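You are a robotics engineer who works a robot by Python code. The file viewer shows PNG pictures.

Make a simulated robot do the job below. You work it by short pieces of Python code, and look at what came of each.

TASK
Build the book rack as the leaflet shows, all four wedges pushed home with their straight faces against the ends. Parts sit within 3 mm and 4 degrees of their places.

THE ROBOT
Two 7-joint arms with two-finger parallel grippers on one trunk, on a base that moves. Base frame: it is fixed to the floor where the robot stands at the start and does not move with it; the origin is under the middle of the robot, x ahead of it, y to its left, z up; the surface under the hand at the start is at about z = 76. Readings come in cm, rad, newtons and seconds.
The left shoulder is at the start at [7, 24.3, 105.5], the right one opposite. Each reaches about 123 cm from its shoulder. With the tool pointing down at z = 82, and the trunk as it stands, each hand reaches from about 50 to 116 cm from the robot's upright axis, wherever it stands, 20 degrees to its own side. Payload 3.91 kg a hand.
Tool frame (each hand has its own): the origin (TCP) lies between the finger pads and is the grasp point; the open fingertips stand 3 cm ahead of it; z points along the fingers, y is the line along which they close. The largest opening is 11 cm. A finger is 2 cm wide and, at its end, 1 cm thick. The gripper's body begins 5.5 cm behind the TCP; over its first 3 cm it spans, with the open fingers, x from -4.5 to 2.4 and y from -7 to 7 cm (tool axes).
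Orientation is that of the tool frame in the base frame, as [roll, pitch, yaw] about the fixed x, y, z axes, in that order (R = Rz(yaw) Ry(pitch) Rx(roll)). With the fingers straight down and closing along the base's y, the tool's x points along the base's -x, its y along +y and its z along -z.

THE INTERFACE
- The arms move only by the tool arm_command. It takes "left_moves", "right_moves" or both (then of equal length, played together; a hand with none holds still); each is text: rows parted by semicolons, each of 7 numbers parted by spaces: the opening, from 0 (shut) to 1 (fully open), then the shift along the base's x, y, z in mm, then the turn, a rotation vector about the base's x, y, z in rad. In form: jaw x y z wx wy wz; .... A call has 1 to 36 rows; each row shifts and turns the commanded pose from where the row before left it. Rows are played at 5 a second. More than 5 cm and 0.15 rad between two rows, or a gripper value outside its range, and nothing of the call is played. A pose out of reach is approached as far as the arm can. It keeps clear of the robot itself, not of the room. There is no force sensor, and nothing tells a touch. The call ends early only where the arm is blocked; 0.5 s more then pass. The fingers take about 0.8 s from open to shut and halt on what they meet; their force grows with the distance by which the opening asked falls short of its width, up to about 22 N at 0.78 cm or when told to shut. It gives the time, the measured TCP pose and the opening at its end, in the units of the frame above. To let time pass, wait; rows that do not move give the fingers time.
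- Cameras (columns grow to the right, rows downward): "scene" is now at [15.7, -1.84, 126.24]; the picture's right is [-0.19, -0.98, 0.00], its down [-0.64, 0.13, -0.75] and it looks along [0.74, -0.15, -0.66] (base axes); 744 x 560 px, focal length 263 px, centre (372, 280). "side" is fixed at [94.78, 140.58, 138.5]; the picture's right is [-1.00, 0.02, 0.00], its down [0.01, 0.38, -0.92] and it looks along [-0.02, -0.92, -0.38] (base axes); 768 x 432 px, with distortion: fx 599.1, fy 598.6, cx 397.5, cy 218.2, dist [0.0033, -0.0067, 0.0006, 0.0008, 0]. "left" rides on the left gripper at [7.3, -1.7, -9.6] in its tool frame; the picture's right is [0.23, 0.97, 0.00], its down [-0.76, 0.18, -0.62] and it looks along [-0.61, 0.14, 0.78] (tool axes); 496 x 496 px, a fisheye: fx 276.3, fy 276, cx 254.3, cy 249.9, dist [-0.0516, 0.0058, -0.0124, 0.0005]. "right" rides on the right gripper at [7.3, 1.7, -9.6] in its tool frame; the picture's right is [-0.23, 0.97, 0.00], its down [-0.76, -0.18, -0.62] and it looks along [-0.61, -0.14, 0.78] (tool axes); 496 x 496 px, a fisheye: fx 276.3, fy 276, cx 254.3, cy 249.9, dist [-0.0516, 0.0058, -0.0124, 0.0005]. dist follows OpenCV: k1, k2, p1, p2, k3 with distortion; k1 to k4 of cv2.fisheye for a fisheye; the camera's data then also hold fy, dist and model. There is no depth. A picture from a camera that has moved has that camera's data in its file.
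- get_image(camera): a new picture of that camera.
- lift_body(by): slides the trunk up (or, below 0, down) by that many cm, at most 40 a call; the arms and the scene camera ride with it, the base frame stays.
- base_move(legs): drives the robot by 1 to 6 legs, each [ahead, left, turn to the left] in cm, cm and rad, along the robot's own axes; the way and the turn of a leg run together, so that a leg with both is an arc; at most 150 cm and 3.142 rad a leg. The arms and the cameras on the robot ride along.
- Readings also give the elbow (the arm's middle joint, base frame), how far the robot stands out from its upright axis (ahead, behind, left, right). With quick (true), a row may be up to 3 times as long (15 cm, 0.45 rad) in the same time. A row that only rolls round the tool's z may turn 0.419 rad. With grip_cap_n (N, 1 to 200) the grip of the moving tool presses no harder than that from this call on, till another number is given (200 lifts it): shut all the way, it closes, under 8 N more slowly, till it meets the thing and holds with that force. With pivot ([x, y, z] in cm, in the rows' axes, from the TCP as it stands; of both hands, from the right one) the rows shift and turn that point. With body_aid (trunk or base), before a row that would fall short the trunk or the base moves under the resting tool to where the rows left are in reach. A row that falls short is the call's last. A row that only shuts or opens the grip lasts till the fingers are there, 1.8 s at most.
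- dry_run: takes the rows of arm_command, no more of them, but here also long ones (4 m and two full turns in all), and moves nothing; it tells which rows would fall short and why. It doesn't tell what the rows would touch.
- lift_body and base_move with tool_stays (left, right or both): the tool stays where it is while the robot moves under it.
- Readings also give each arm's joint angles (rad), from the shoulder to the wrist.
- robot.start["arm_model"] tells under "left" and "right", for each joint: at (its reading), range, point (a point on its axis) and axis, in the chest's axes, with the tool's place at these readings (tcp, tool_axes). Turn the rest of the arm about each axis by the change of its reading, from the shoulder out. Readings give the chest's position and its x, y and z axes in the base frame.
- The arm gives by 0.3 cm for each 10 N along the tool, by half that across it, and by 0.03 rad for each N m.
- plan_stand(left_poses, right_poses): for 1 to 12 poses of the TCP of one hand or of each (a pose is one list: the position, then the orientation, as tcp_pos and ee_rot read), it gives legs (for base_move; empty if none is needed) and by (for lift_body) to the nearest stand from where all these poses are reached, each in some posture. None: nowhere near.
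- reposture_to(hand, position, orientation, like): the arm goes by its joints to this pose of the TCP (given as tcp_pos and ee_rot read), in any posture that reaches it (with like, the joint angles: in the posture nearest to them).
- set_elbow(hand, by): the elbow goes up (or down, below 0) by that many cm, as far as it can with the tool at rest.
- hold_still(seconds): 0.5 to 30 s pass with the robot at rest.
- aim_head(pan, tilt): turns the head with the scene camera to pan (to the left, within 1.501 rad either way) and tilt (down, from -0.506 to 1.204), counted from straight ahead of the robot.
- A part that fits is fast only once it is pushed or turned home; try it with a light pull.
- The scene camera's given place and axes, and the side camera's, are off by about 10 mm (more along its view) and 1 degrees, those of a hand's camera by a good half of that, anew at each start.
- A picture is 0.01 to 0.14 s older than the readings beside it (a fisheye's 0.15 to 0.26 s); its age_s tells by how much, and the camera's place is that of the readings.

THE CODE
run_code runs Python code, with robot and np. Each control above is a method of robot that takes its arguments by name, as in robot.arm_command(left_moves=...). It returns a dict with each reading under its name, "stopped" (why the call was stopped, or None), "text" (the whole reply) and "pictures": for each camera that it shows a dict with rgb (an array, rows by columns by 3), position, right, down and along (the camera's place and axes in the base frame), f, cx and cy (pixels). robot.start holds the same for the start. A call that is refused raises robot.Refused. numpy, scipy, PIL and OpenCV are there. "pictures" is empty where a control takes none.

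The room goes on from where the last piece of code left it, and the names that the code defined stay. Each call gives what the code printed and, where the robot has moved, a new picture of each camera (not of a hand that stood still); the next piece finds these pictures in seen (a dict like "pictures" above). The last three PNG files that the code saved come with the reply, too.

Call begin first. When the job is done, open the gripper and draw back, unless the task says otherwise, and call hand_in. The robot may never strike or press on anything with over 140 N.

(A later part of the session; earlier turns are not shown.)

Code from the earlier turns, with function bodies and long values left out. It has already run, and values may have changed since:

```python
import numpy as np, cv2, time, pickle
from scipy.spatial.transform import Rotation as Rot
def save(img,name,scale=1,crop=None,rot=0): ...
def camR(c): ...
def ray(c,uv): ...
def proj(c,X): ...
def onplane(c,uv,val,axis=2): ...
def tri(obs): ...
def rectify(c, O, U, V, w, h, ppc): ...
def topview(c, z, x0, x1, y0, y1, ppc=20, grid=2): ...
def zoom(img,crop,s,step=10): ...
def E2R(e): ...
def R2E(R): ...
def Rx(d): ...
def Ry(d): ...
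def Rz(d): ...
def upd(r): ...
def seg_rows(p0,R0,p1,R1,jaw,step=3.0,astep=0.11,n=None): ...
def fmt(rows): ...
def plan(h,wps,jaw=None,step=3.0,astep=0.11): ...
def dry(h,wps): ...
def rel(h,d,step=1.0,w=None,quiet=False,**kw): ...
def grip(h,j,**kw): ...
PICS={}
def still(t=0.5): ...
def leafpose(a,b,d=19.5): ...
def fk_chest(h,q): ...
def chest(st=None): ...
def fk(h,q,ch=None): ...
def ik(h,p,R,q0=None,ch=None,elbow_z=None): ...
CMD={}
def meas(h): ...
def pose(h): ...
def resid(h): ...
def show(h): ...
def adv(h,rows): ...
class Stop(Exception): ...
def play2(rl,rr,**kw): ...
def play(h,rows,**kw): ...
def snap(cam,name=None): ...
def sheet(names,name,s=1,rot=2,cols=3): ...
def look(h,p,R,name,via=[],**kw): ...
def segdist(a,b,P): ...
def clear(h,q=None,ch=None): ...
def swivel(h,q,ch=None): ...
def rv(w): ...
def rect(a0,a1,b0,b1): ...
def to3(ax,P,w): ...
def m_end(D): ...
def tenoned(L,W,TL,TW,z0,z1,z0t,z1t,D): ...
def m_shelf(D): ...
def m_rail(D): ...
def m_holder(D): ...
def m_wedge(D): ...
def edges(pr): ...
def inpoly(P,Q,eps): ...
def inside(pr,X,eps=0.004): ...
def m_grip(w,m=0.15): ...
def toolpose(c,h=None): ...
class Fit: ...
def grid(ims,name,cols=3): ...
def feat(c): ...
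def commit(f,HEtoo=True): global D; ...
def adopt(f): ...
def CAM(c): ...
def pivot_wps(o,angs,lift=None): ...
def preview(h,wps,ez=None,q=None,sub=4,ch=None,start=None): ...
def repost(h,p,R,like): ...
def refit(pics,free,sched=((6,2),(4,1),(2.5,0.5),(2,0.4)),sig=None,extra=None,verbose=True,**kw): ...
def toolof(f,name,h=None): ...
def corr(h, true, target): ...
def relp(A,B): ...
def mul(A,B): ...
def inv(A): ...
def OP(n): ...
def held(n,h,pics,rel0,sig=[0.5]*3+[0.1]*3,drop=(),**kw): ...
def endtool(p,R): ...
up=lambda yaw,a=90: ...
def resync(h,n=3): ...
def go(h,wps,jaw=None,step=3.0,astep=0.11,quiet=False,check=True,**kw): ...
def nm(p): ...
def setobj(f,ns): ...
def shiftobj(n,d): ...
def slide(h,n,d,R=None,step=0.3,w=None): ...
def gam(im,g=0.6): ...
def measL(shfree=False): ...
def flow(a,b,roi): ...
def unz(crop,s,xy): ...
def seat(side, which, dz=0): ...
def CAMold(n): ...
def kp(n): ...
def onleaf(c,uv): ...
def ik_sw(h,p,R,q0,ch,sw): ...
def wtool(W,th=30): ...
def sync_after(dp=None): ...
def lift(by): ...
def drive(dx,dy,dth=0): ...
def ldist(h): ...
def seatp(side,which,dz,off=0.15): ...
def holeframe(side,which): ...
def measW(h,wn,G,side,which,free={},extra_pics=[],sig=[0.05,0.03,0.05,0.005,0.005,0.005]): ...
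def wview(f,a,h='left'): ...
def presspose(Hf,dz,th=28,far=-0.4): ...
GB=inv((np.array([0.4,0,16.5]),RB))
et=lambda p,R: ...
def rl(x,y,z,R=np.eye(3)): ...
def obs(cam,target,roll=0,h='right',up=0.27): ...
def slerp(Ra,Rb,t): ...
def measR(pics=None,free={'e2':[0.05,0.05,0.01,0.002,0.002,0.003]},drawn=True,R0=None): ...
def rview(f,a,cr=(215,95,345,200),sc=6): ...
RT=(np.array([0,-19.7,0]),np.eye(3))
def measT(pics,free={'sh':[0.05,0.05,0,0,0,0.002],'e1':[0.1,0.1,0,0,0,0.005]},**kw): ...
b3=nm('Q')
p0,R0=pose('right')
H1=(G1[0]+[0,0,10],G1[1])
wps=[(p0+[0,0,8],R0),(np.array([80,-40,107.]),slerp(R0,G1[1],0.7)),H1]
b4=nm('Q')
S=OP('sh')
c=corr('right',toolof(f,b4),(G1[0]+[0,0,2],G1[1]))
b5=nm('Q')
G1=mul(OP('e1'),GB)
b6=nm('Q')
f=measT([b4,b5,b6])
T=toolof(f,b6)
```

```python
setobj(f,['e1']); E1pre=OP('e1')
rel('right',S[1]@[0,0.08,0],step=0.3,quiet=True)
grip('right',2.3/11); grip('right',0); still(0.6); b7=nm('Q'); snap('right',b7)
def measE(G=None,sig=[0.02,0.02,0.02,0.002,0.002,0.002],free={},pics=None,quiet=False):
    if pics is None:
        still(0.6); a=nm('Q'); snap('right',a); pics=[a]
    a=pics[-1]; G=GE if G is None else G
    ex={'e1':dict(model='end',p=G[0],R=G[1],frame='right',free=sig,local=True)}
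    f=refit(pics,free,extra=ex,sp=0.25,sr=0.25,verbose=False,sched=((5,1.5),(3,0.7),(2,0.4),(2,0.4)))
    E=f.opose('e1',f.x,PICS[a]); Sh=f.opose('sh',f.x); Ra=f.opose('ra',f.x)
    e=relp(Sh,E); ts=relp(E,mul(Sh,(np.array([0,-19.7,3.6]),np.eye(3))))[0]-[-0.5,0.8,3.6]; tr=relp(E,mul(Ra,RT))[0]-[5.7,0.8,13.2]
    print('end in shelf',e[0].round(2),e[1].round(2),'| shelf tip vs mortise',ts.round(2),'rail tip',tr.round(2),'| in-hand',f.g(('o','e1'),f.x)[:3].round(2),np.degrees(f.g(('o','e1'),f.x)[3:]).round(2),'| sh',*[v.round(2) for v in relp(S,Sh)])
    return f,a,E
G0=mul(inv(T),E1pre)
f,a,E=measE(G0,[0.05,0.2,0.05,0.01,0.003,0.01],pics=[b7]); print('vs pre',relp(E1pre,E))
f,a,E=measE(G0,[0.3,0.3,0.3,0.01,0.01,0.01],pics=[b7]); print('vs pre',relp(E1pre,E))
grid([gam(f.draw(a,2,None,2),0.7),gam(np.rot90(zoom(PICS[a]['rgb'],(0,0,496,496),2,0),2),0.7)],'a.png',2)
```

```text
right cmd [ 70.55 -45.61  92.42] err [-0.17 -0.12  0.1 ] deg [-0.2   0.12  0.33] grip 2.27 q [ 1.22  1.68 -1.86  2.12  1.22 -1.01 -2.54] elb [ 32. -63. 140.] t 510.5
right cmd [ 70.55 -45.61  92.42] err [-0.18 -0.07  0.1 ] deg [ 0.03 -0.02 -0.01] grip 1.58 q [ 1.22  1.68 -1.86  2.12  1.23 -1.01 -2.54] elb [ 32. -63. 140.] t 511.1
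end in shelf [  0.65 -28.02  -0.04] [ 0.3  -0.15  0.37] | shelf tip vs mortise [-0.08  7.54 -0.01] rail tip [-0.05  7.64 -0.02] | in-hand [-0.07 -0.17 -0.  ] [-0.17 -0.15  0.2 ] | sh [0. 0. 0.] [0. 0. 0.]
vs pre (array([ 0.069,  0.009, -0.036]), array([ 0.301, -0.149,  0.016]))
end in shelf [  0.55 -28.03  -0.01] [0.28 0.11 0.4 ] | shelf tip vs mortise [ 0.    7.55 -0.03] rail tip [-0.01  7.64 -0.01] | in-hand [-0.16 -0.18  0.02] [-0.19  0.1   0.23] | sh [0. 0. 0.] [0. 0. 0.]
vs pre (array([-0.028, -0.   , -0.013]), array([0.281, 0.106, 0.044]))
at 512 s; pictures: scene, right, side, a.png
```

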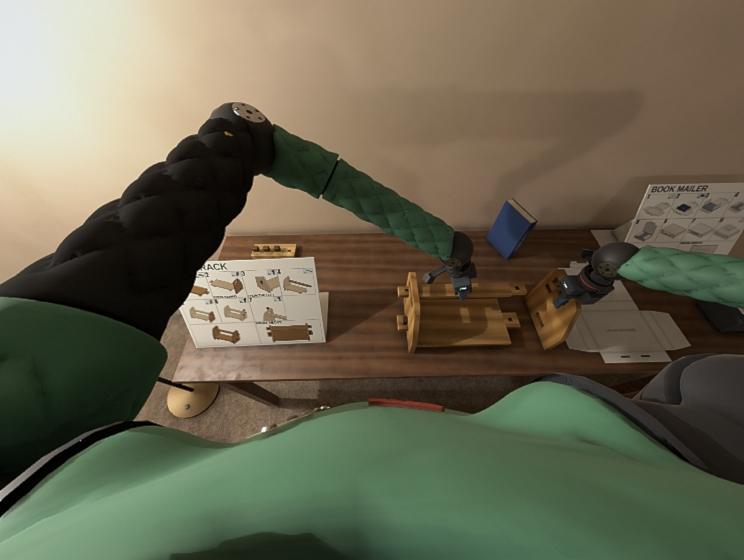

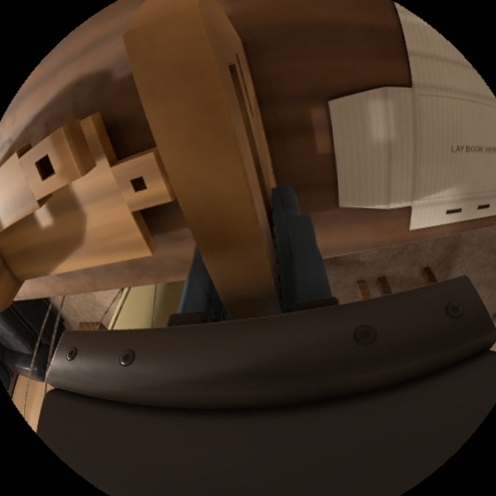

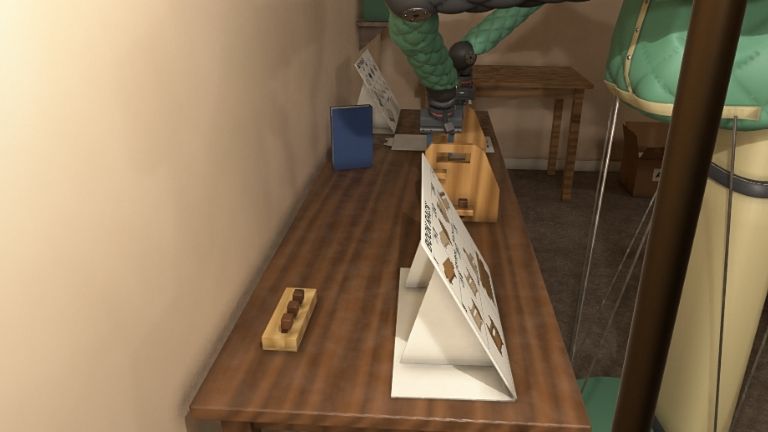

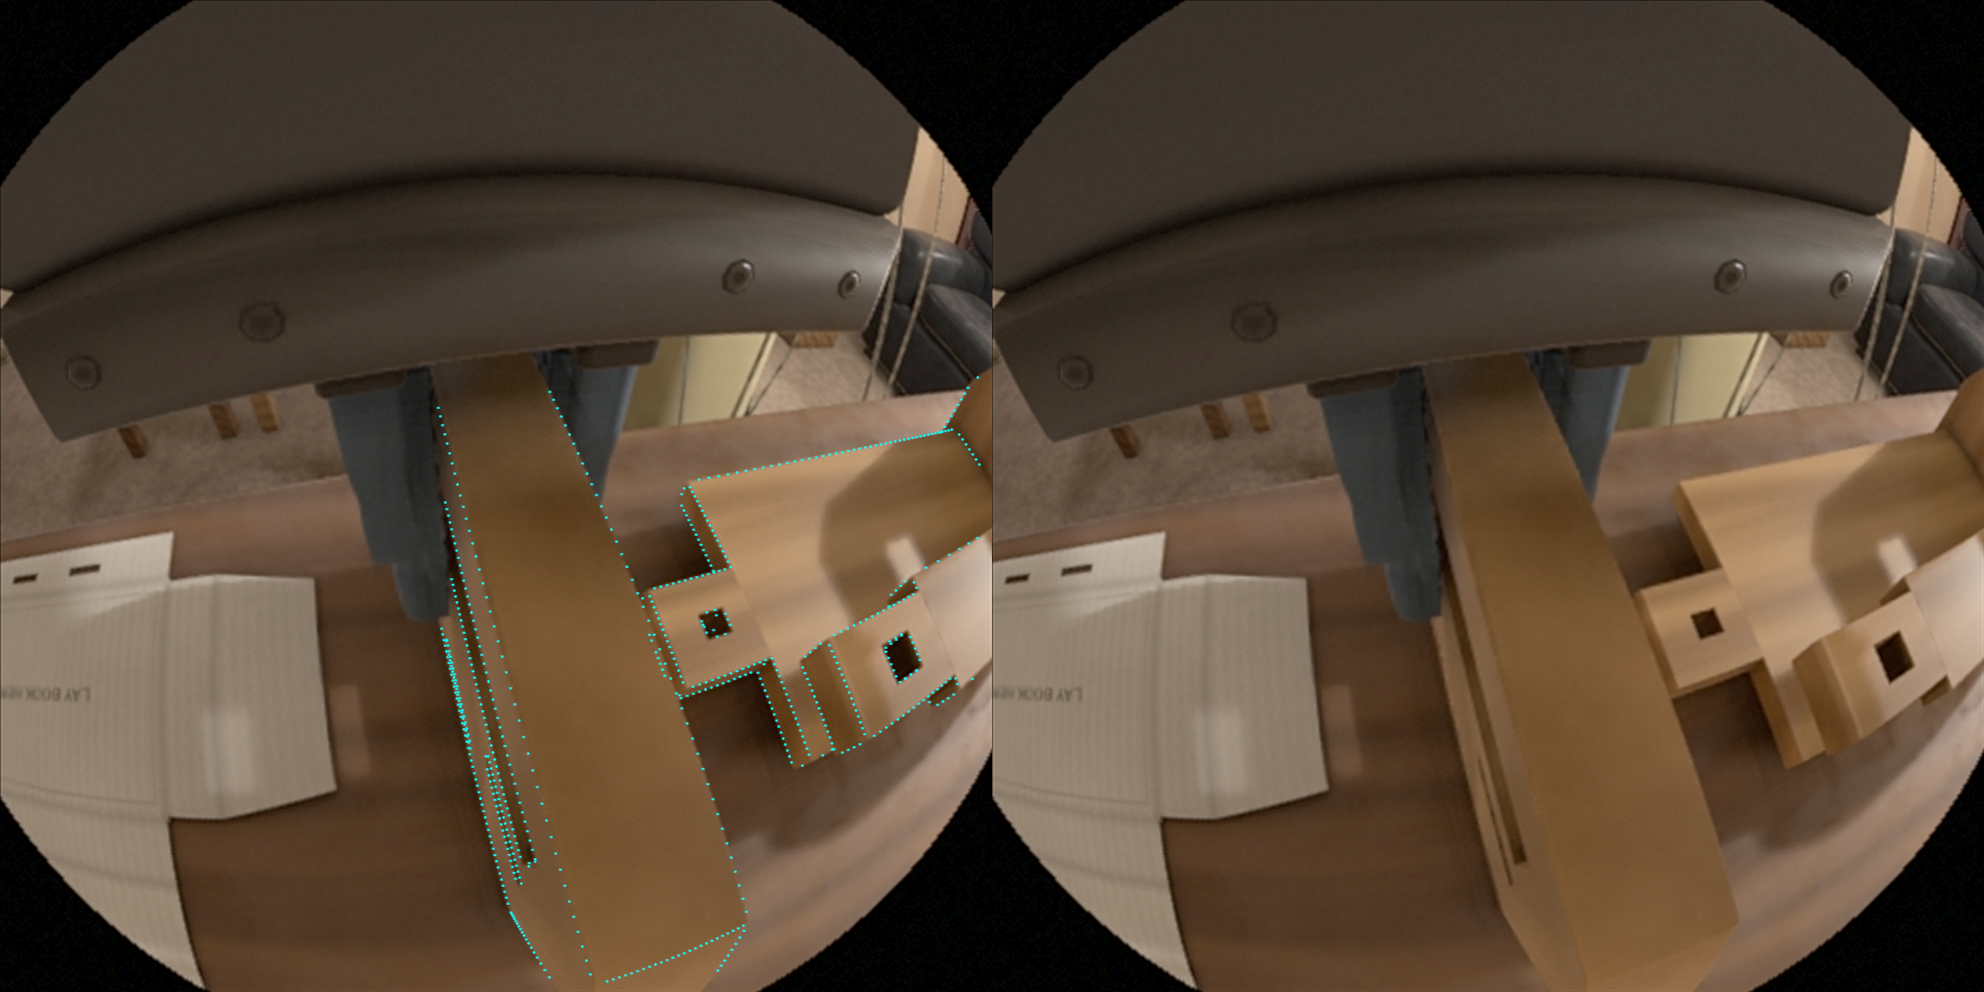

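```python
ex={'e1':dict(model='end',p=mul(S,(np.array([0.58,-28.03,0]),Rz(0.35)))[0],R=S[1]@Rz(0.35),free=[0.02,0.2,0.005,0.01,0.0005,0.01],local=True)}
f=refit([b7],{},extra=ex,sp=0.25,sr=0.25,sched=((4,1.2),(2.5,0.6),(2,0.4),(2,0.4)))
GE=mul(inv(toolof(f,b7)),f.opose('e1',f.x)); print(GE, relp(S,f.opose('e1',f.x)))
def toE(E,p,R=np.eye(3),step=0.5,astep=0.01):
    tg=mul(S,(np.array(p,float),R)); c=corr('right',mul(E,inv(GE)),mul(tg,inv(GE)))
    print('  move',(S[1].T@(c[0]-CMD['right'][0])).round(2),np.degrees(S[1].T@Rot.from_matrix(c[1]@CMD['right'][1].T).as_rotvec()).round(2))
    go('right',[c],step=step,astep=astep,quiet=True)
E=f.opose('e1',f.x)
toE(E,[0.5,-24.0,0.0],step=0.6); f,a,E=measE()
toE(E,[0.5,-21.6,0.0],step=0.4); f,a,E=measE()
show('right')
grid([gam(f.draw(a,2,None,2),0.7),gam(np.rot90(zoom(PICS[a]['rgb'],(0,0,496,496),2,0),2),0.7)],'a.png',2)
```

```text
fit: n=424 med=0.14 px
(array([ 0.39 ,  0.011, 16.513]), array([[ 1.   ,  0.001,  0.003],
       [ 0.001, -1.   ,  0.   ],
       [ 0.003, -0.   , -1.   ]])) (array([  0.58 , -28.039,  -0.   ]), array([0.268, 0.003, 0.39 ]))
  move [-0.08  4.12  0.  ] [-0.27 -0.   -0.39]
end in shelf [  0.45 -24.18   0.01] [-0.42 -0.01 -0.26] | shelf tip vs mortise [0.03 3.65 0.03] rail tip [0.03 3.69 0.03] | in-hand [-0. -0. -0.] [-0.02  0.02  0.02] | sh [0. 0. 0.] [0. 0. 0.]
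  move [ 0.05  2.46 -0.01] [0.42 0.01 0.26]
end in shelf [  0.5  -21.35  -0.01] [0.12 0.15 0.24] | shelf tip vs mortise [-0.    0.86  0.01] rail tip [-0.02  0.94  0.03] | in-hand [-0. -0. -0.] [-0.01  0.01  0.03] | sh [0. 0. 0.] [0. 0. 0.]
right cmd [ 71.07 -39.06  92.41] err [-0.12  0.02  0.1 ] deg [-0.18  0.11  0.  ] grip 1.58 q [ 1.19  1.61 -1.84  2.2   1.15 -1.04 -2.37] elb [ 35. -63. 138.] t 516.9
at 517 s; pictures: scene, right, side, a.png
```

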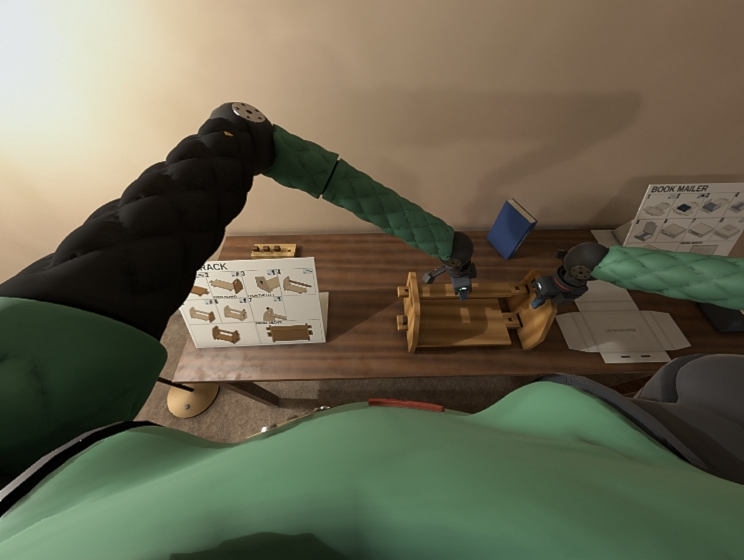

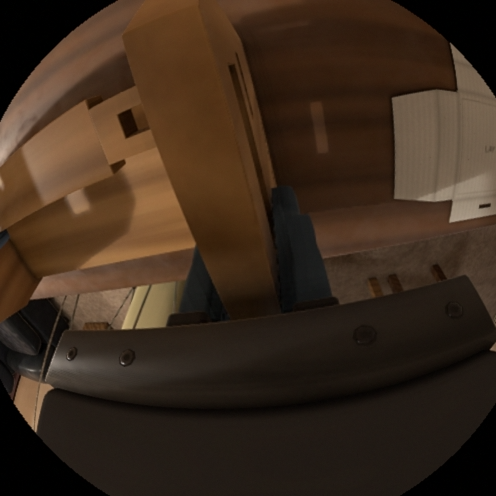

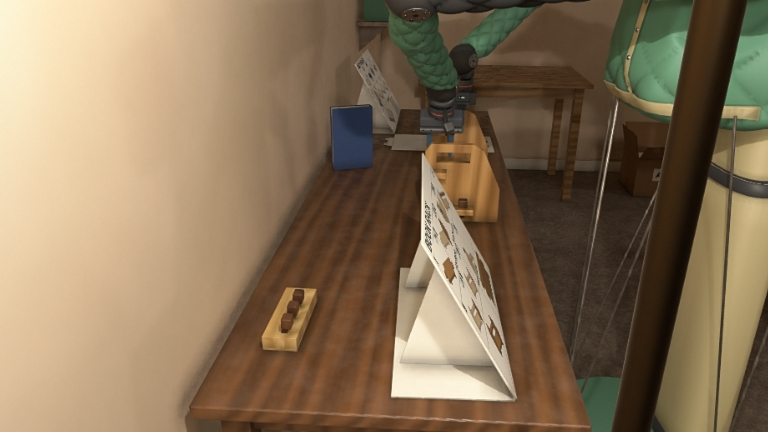

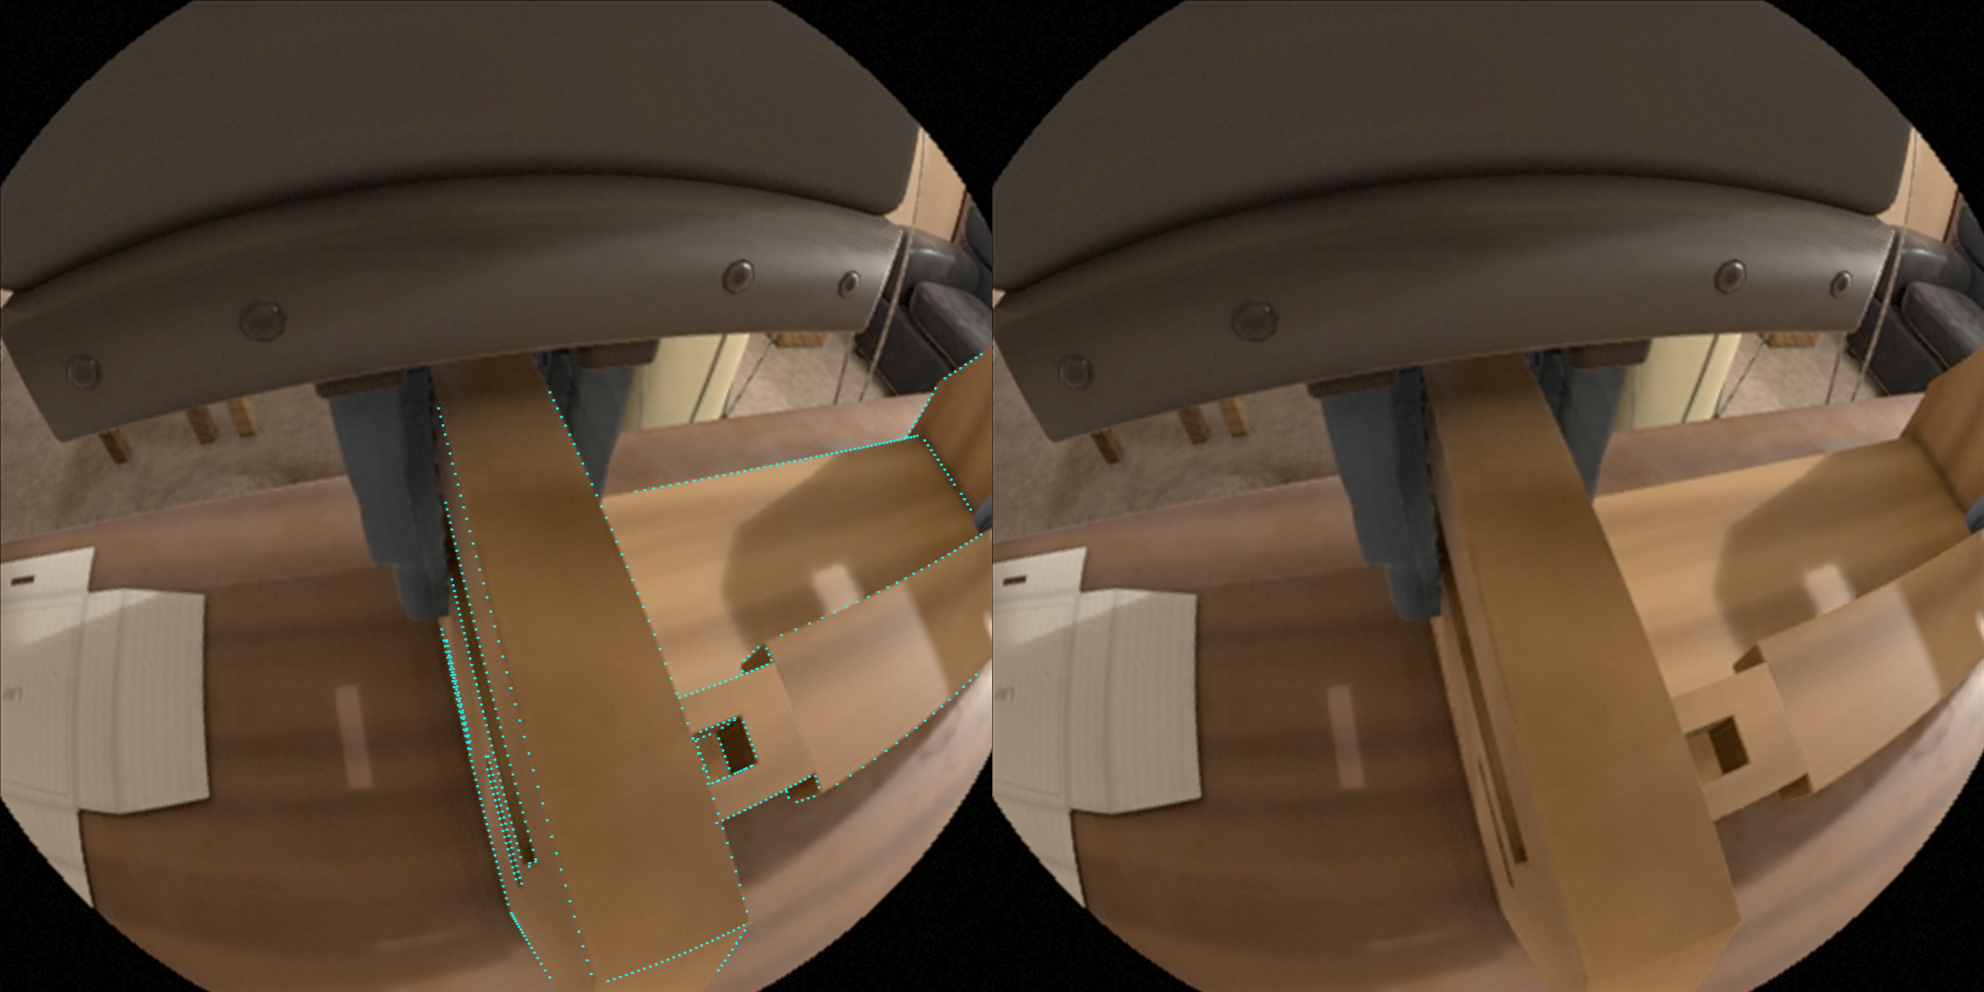

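```python
rel('right',S[1]@[0,0.7,-0.01],step=0.2,w=rv(S[1]@np.radians([0,-0.07,-0.12])),quiet=True); f,a,E=measE()
l0=nm('Q'); snap('left',l0)
save(gam(zoom(PICS[l0]['rgb'],(80,120,240,290),6),0.7),'a.png')
```

```text
end in shelf [  0.44 -20.9    0.  ] [-0.4   0.2   0.32] | shelf tip vs mortise [0.05 0.38 0.  ] rail tip [0.02 0.36 0.03] | in-hand [ 0.   -0.01 -0.  ] [-0.02  0.    0.07] | sh [0. 0. 0.] [0. 0. 0.]
at 519 s; pictures: scene, right, side, a.png
```

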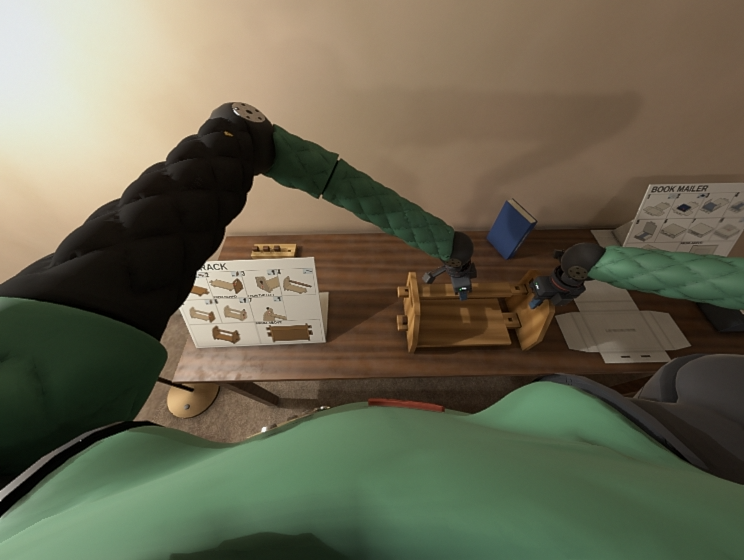

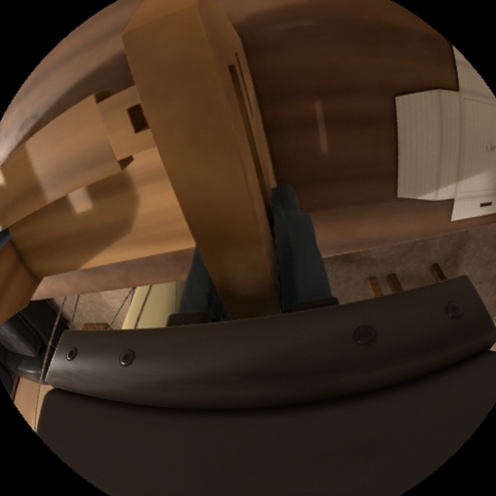

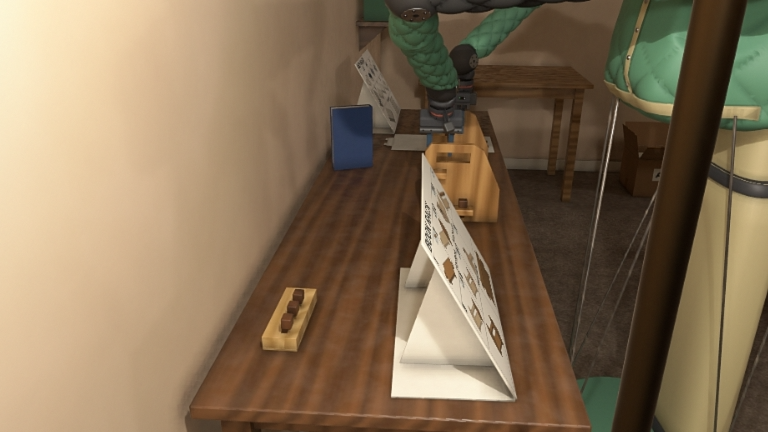

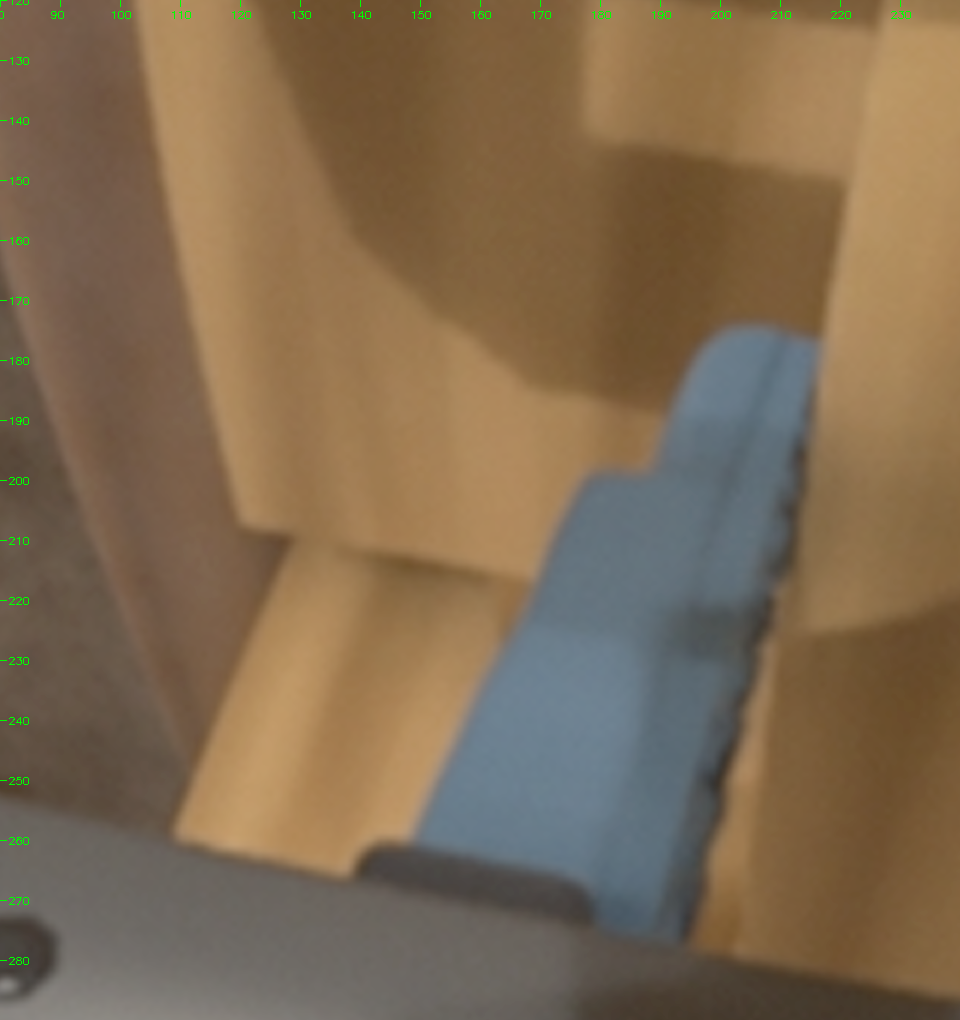

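```python
def stepE(d,w=(0,0,0),step=0.12):
    global f,a,E
    rel('right',S[1]@d,step=step,w=rv(S[1]@np.radians(w)),quiet=True); f,a,E=measE()
    l=nm('Q'); snap('left',l); fl=flow(l0,l,(104,170,128,211)); fb=flow(l0,l,(395,255,440,290)); print('   left cam: shelf corner',fl,'book',fb); return fl[0]-fb[0]
stepE([0.04,0.22,-0.01],(0,-0.03,-0.1))
```

```text
end in shelf [  0.51 -20.59   0.01] [-0.28  0.11  0.15] | shelf tip vs mortise [-0.01  0.07 -0.  ] rail tip [-0.03  0.09  0.02] | in-hand [ 0. -0. -0.] [-0.02  0.01  0.05] | sh [0. 0. 0.] [0. 0. 0.]
   left cam: shelf corner (array([0.09, 0.05]), 0.999) book (array([0.06, 0.05]), 0.999)
at 520 s; pictures: scene, side
```

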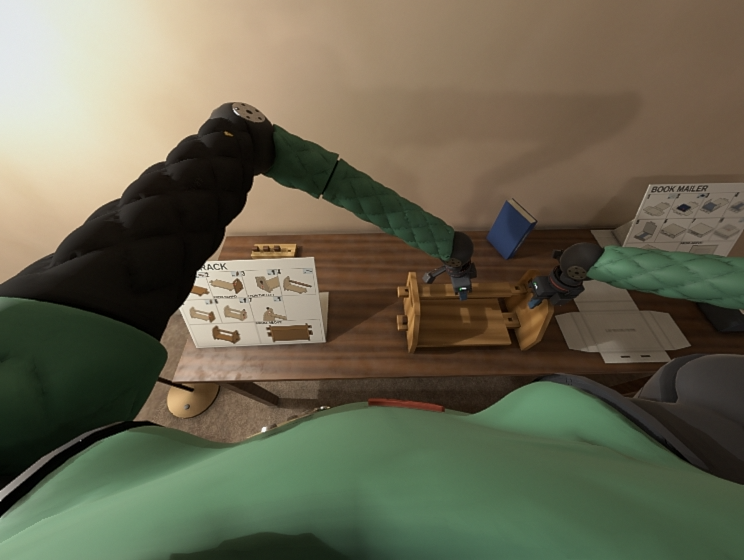

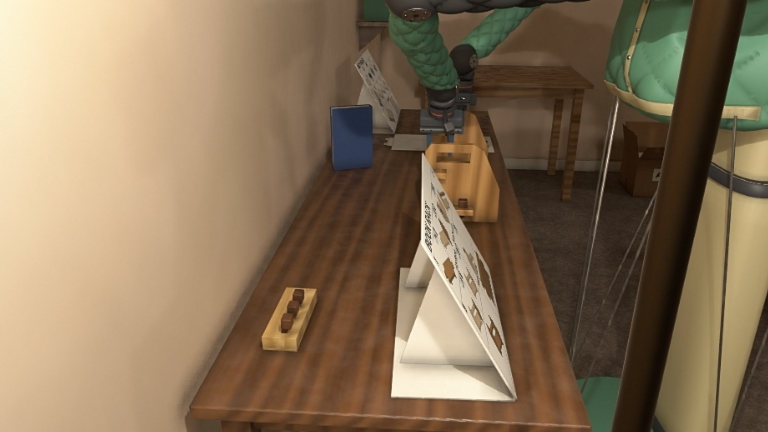

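```python
for i in range(3):
    d=stepE([0.0,0.2,0.0],step=0.1)
    e=relp(S,E)
    if np.abs(d).max()>0.5 or abs(e[1][0])>0.9 or abs(e[1][2])>0.7: print('halt'); break
show('right'); show('left')
```

```text
end in shelf [  0.54 -20.31  -0.  ] [-0.1   0.08 -0.03] | shelf tip vs mortise [-0.04 -0.19  0.01] rail tip [-0.05 -0.12  0.02] | in-hand [ 0.   -0.01 -0.01] [-0.02  0.02  0.03] | sh [0. 0. 0.] [0. 0. 0.]
   left cam: shelf corner (array([ 0.11, -0.1 ]), 0.999) book (array([-0.26, -0.11]), 0.999)
end in shelf [  0.51 -20.19   0.01] [-0.28  0.17  0.04] | shelf tip vs mortise [-0.02 -0.33 -0.01] rail tip [-0.04 -0.29  0.01] | in-hand [ 0.   -0.01 -0.  ] [-0.02  0.01  0.05] | sh [0. 0. 0.] [0. 0. 0.]
   left cam: shelf corner (array([ 0.34, -0.02]), 0.998) book (array([-0.02,  0.  ]), 0.999)
end in shelf [  0.53 -19.96   0.  ] [-0.21  0.13 -0.02] | shelf tip vs mortise [-0.04 -0.55 -0.  ] rail tip [-0.06 -0.5   0.02] | in-hand [ 0.   -0.01 -0.  ] [-0.03  0.01  0.04] | sh [0. 0. 0.] [0. 0. 0.]
   left cam: shelf corner (array([ 0.12, -0.1 ]), 0.997) book (array([-0.24,  0.01]), 0.999)
right cmd [ 71.24 -37.55  92.39] err [-0.12  0.12  0.18] deg [-0.35  0.11  0.05] grip 1.58 q [ 1.18  1.59 -1.84  2.22  1.13 -1.06 -2.32] elb [ 36. -63. 138.] t 524.9
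left cmd [ 78.88 -17.37  91.62] err [-0.   -0.09  0.14] deg [ 0.15 -0.1   0.11] grip 4.36 q [ 1.51 -0.08 -2.1   1.73  1.29 -0.73  0.29] elb [ 88.  32. 135.] t 524.9
at 525 s; pictures: scene, right, side
```

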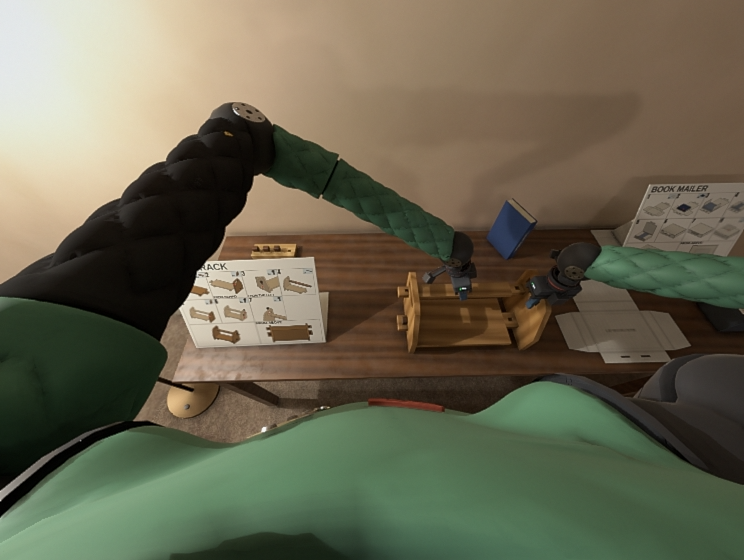

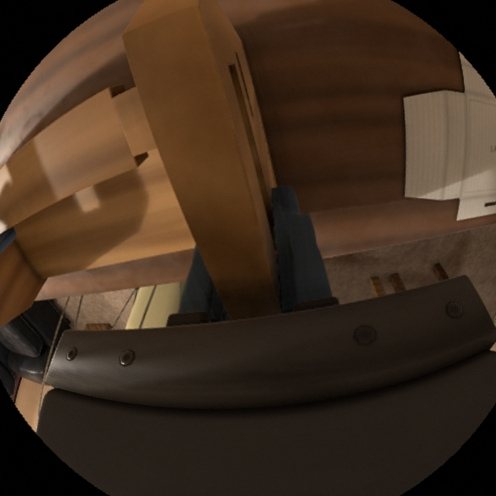

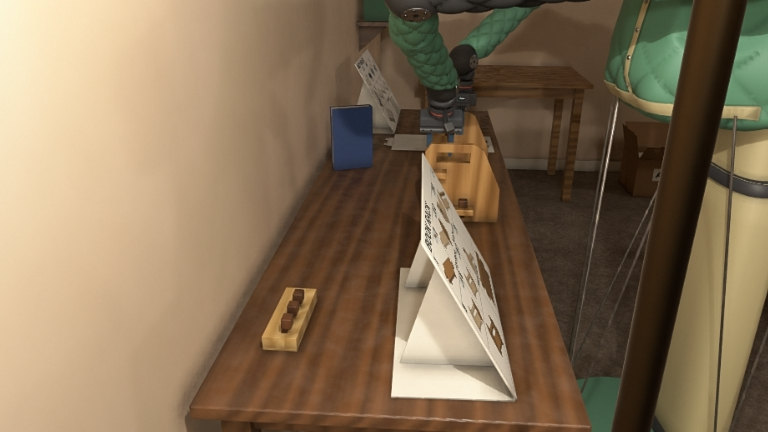

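```python
for dy in (0.8,1.0,1.0,1.0):
    e=relp(S,E)
    d=stepE([np.clip(0.5-e[0][0],-0.03,0.03),dy,0.0],step=0.2)
    e=relp(S,E)
    if abs(d[1])>0.5 or abs(e[1][0])>1.0 or abs(e[1][2])>0.8: print('halt'); break
show('right'); show('left')
grid([gam(f.draw(a,2,None,2),0.7),gam(np.rot90(zoom(PICS[a]['rgb'],(0,0,496,496),2,0),2),0.7)],'a.png',2)
```

```text
end in shelf [  0.51 -19.01   0.03] [0.09 0.16 0.1 ] | shelf tip vs mortise [-0.02 -1.48 -0.03] rail tip [-0.05 -1.39 -0.01] | in-hand [-0.   -0.   -0.01] [-0.01  0.01  0.05] | sh [0. 0. 0.] [0. 0. 0.]
   left cam: shelf corner (array([0.45, 0.  ]), 0.989) book (array([-0.01,  0.05]), 0.999)
end in shelf [  0.45 -17.98   0.02] [-0.35  0.17  0.1 ] | shelf tip vs mortise [ 0.04 -2.54 -0.03] rail tip [ 0.01 -2.53 -0.01] | in-hand [ 0.   -0.01 -0.  ] [-0.02  0.01  0.04] | sh [0. 0. 0.] [0. 0. 0.]
   left cam: shelf corner (array([0.95, 2.96]), 0.971) book (array([0.1 , 0.08]), 0.999)
halt
right cmd [ 71.34 -35.75  92.39] err [-0.08  0.06  0.15] deg [-0.29  0.1   0.22] grip 1.58 q [ 1.18  1.57 -1.83  2.23  1.11 -1.07 -2.27] elb [ 37. -63. 137.] t 529.4
left cmd [ 78.88 -17.37  91.62] err [-0.01 -0.09  0.13] deg [ 0.2  -0.1   0.05] grip 4.36 q [ 1.51 -0.08 -2.1   1.73  1.29 -0.73  0.29] elb [ 88.  32. 135.] t 529.4
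at 529 s; pictures: scene, right, side, a.png
```

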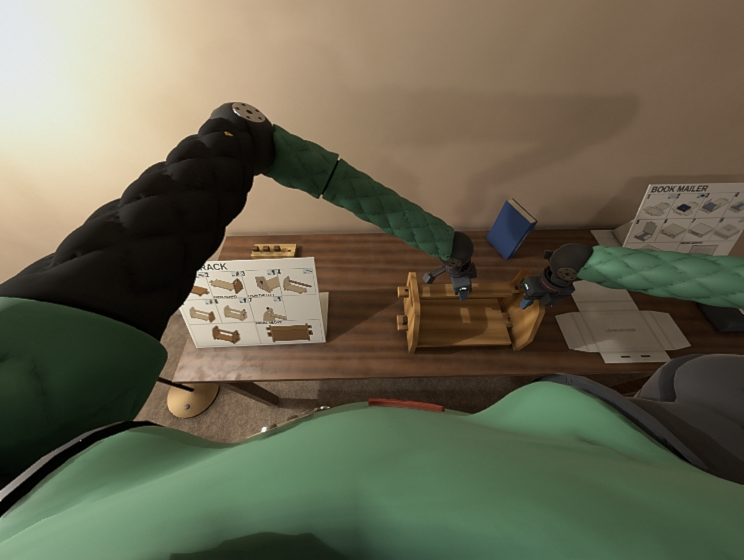

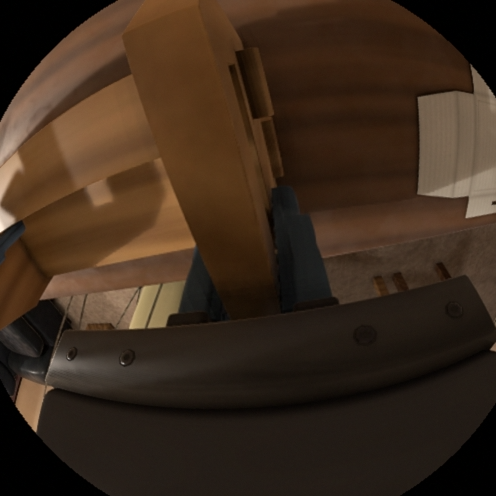

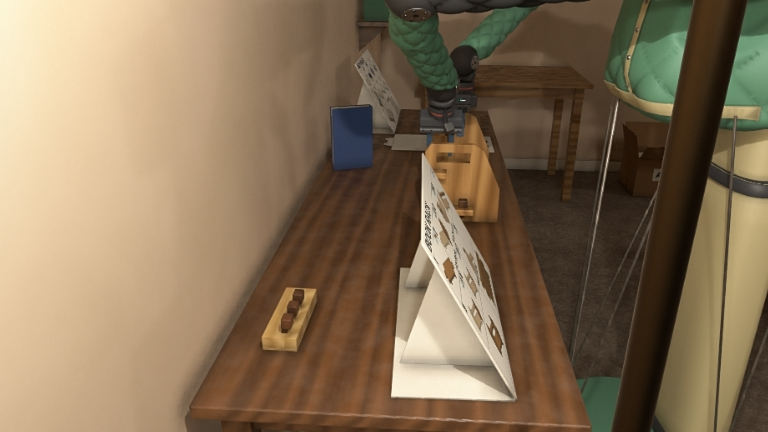

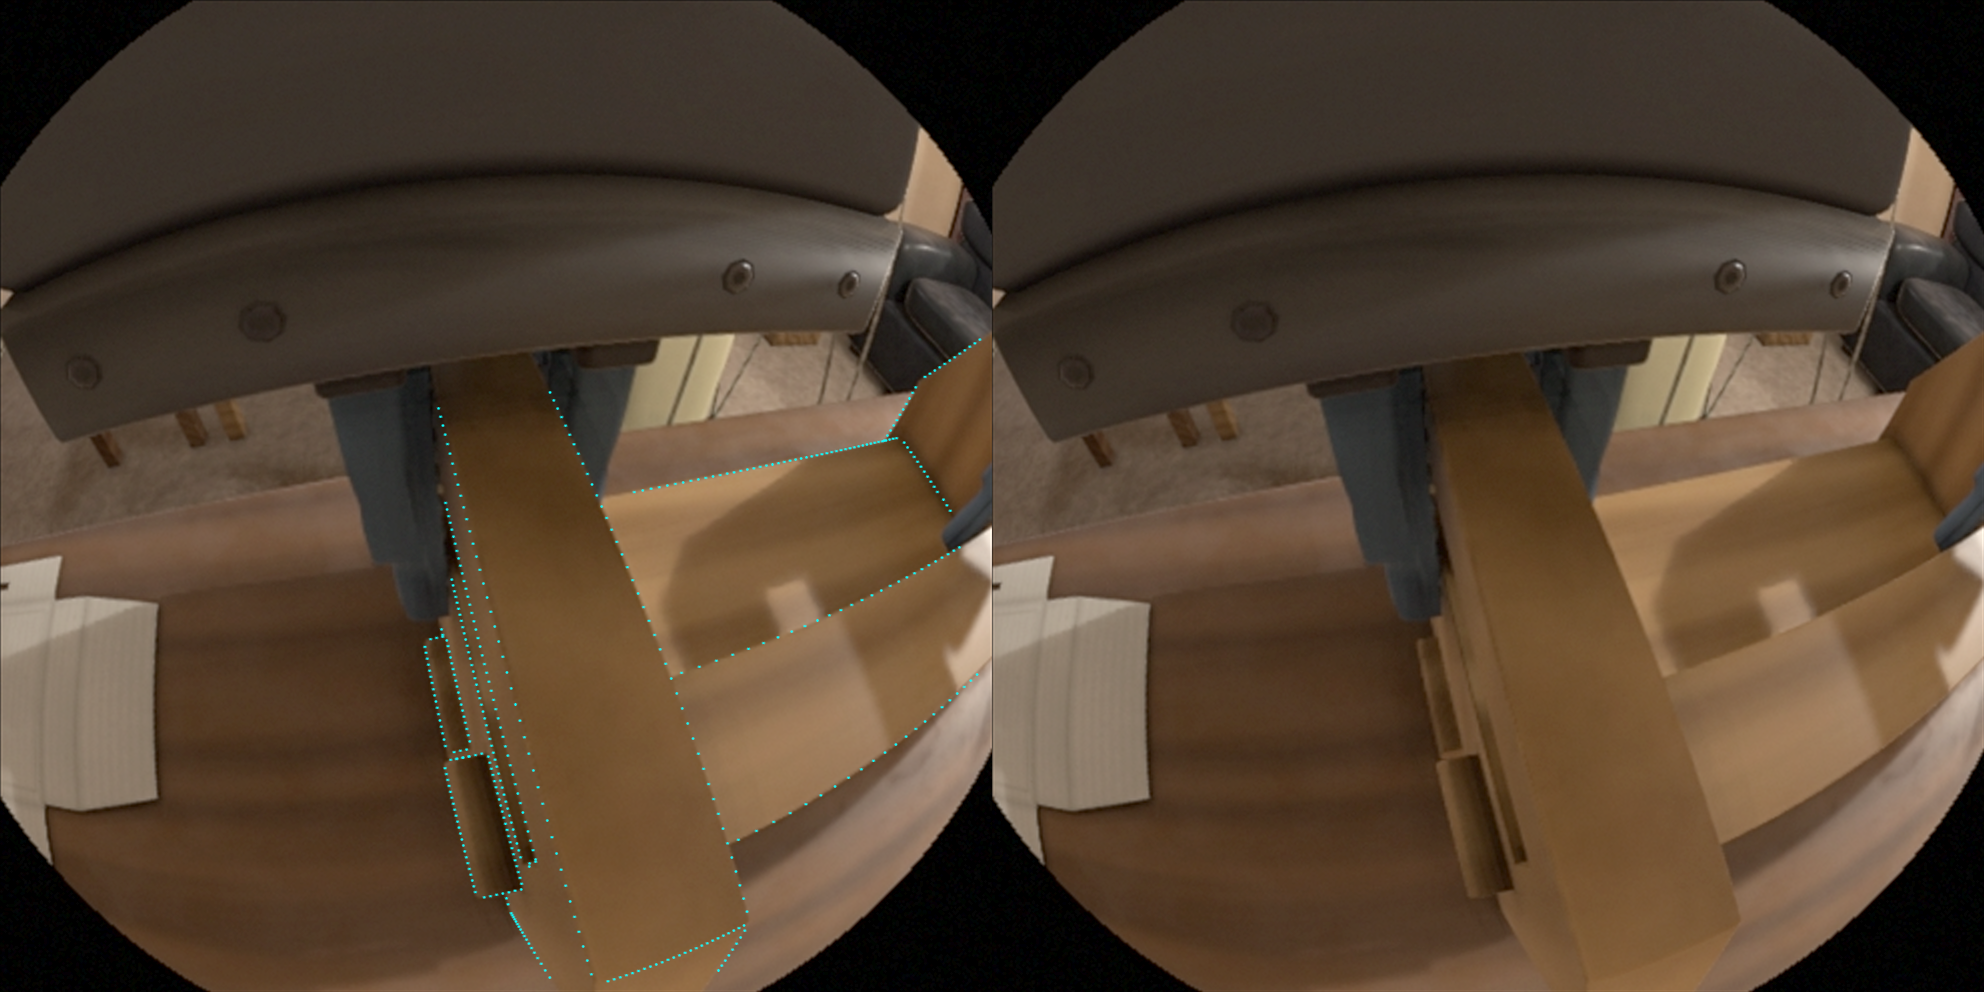

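```python
FS={'sh':[0.03,0.1,0,0,0,0.001],'ra':[0.03,0.1,0.03,0.001,0.001,0.001]}
def stepE(d,w=(0,0,0),step=0.12):
    global f,a,E
    rel('right',S[1]@d,step=step,w=rv(S[1]@np.radians(w)),quiet=True); f,a,E=measE(free=FS)
    print('   rail',*[v.round(2) for v in relp(S,f.opose('ra',f.x))])
for dy in (1.0,0.85):
    e=relp(S,E)
    stepE([np.clip(0.5-e[0][0],-0.03,0.03),dy,-0.01],step=0.2)
    e=relp(S,E)
    if abs(e[1][0])>1.0 or abs(e[1][2])>0.8: print('halt'); break
show('right'); show('left')
rview(f,a,(215,20,345,210),5)
```

```text
end in shelf [  0.47 -17.04  -0.  ] [-0.19  0.14  0.15] | shelf tip vs mortise [ 0.01 -3.48 -0.01] rail tip [-0.01 -3.45  0.01] | in-hand [ 0. -0. -0.] [-0.03  0.01  0.03] | sh [ 0.   -0.01  0.  ] [ 0.    0.   -0.01]
   rail [ 6.17  0.06 13.19] [-0.02  0.24  0.12]
end in shelf [  0.53 -16.1   -0.02] [-0.12  0.16 -0.02] | shelf tip vs mortise [-0.04 -4.41  0.01] rail tip [-0.05 -4.37  0.03] | in-hand [ 0.   -0.01 -0.  ] [-0.03  0.01  0.02] | sh [ 0.   -0.01  0.  ] [ 0.    0.   -0.01]
   rail [ 6.17  0.05 13.19] [-0.02  0.24  0.12]
right cmd [ 71.55 -33.91  92.37] err [-0.08  0.08  0.14] deg [-0.23  0.16  0.16] grip 1.58 q [ 1.17  1.54 -1.83  2.25  1.1  -1.08 -2.23] elb [ 39. -63. 137.] t 533.8
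left cmd [ 78.88 -17.37  91.62] err [ 0.01 -0.09  0.13] deg [ 0.15 -0.1  -0.01] grip 4.36 q [ 1.51 -0.08 -2.1   1.73  1.29 -0.73  0.29] elb [ 88.  32. 135.] t 533.8
at 534 s; pictures: scene, right, side, a.png
```

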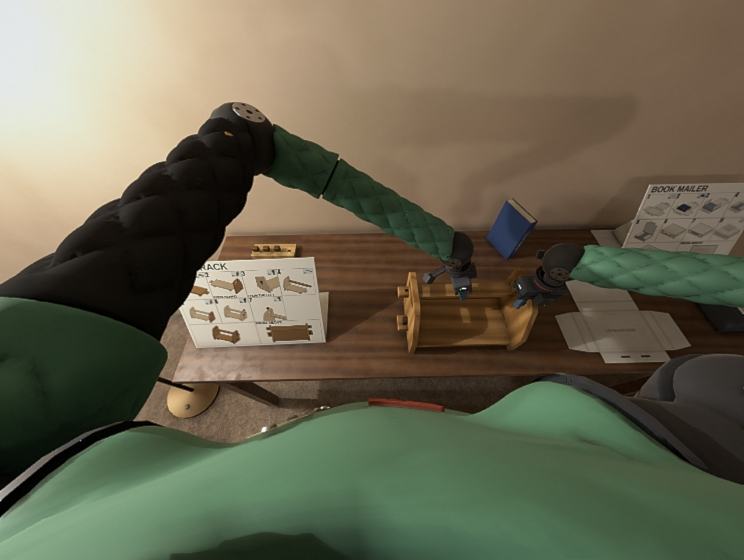

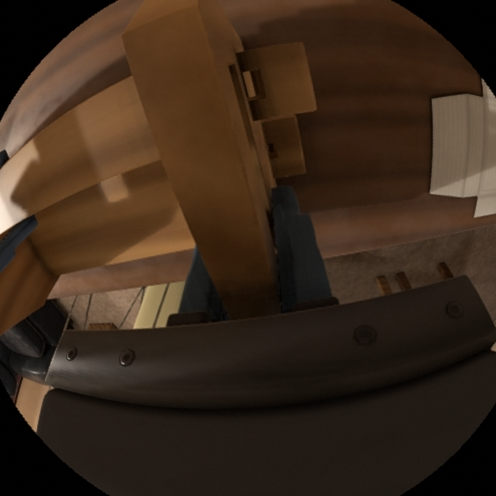

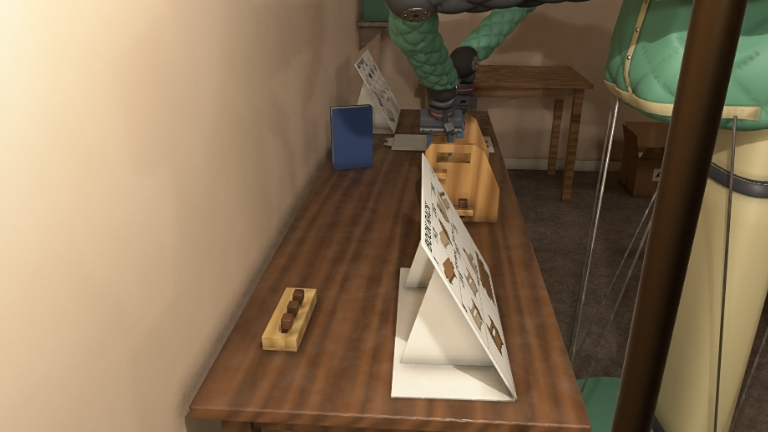

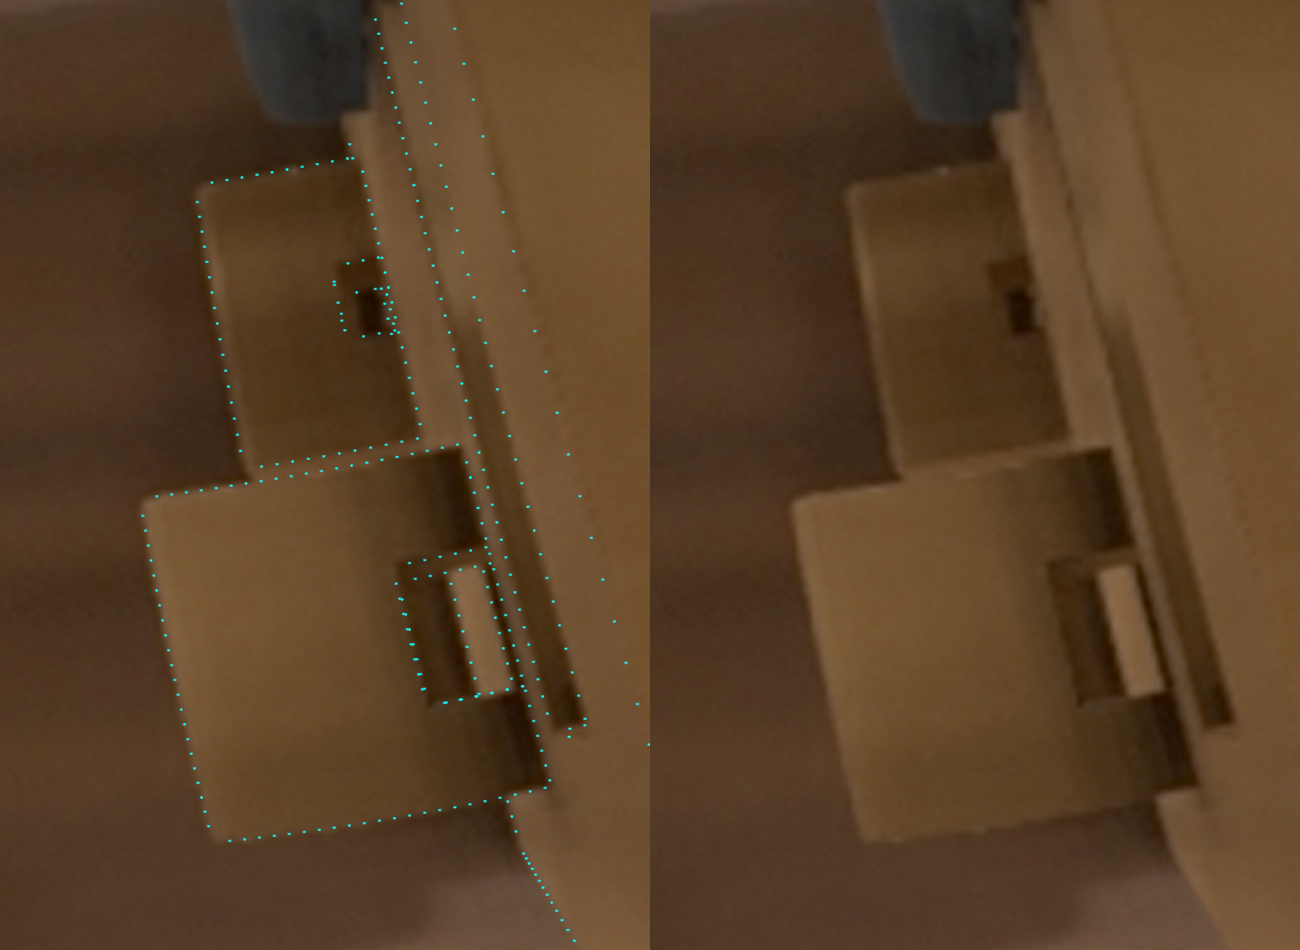

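```python
FS={'sh':[0.03,0.15,0,0,0,0.001],'ra':[0.03,0.15,0.03,0.001,0.001,0.001]}
stepE([-0.02,0.25,0],(0.15,0,0),step=0.1)
stepE([0,0.1,0],(0.15,0,0),step=0.1)
l=nm('Q'); snap('left',l)
rview(f,a,(215,20,345,210),5); show('right'); show('left')
```

```text
end in shelf [  0.52 -15.9   -0.04] [-0.18  0.16 -0.08] | shelf tip vs mortise [-0.03 -4.61  0.02] rail tip [-0.05 -4.58  0.04] | in-hand [ 0.   -0.01 -0.  ] [-0.03  0.01  0.02] | sh [ 0.   -0.02  0.  ] [ 0.  0. -0.]
   rail [ 6.17  0.02 13.19] [-0.02  0.24  0.12]
end in shelf [  0.5  -15.78  -0.02] [0.09 0.2  0.08] | shelf tip vs mortise [-0.02 -4.71  0.03] rail tip [-0.05 -4.67  0.05] | in-hand [ 0.   -0.01  0.  ] [-0.03  0.    0.03] | sh [ 0.   -0.01  0.  ] [0.   0.   0.01]
   rail [ 6.17  0.02 13.19] [-0.02  0.24  0.1 ]
right cmd [ 71.56 -33.56  92.37] err [-0.2  -0.11  0.09] deg [-0.23  0.21  0.22] grip 1.59 q [ 1.17  1.54 -1.83  2.25  1.1  -1.08 -2.23] elb [ 38. -62. 137.] t 536.5
left cmd [ 78.88 -17.37  91.62] err [-0.   -0.09  0.12] deg [ 0.09 -0.09 -0.18] grip 4.36 q [ 1.51 -0.08 -2.1   1.73  1.29 -0.73  0.29] elb [ 88.  32. 134.] t 536.5
at 537 s; pictures: scene, side, a.png
```

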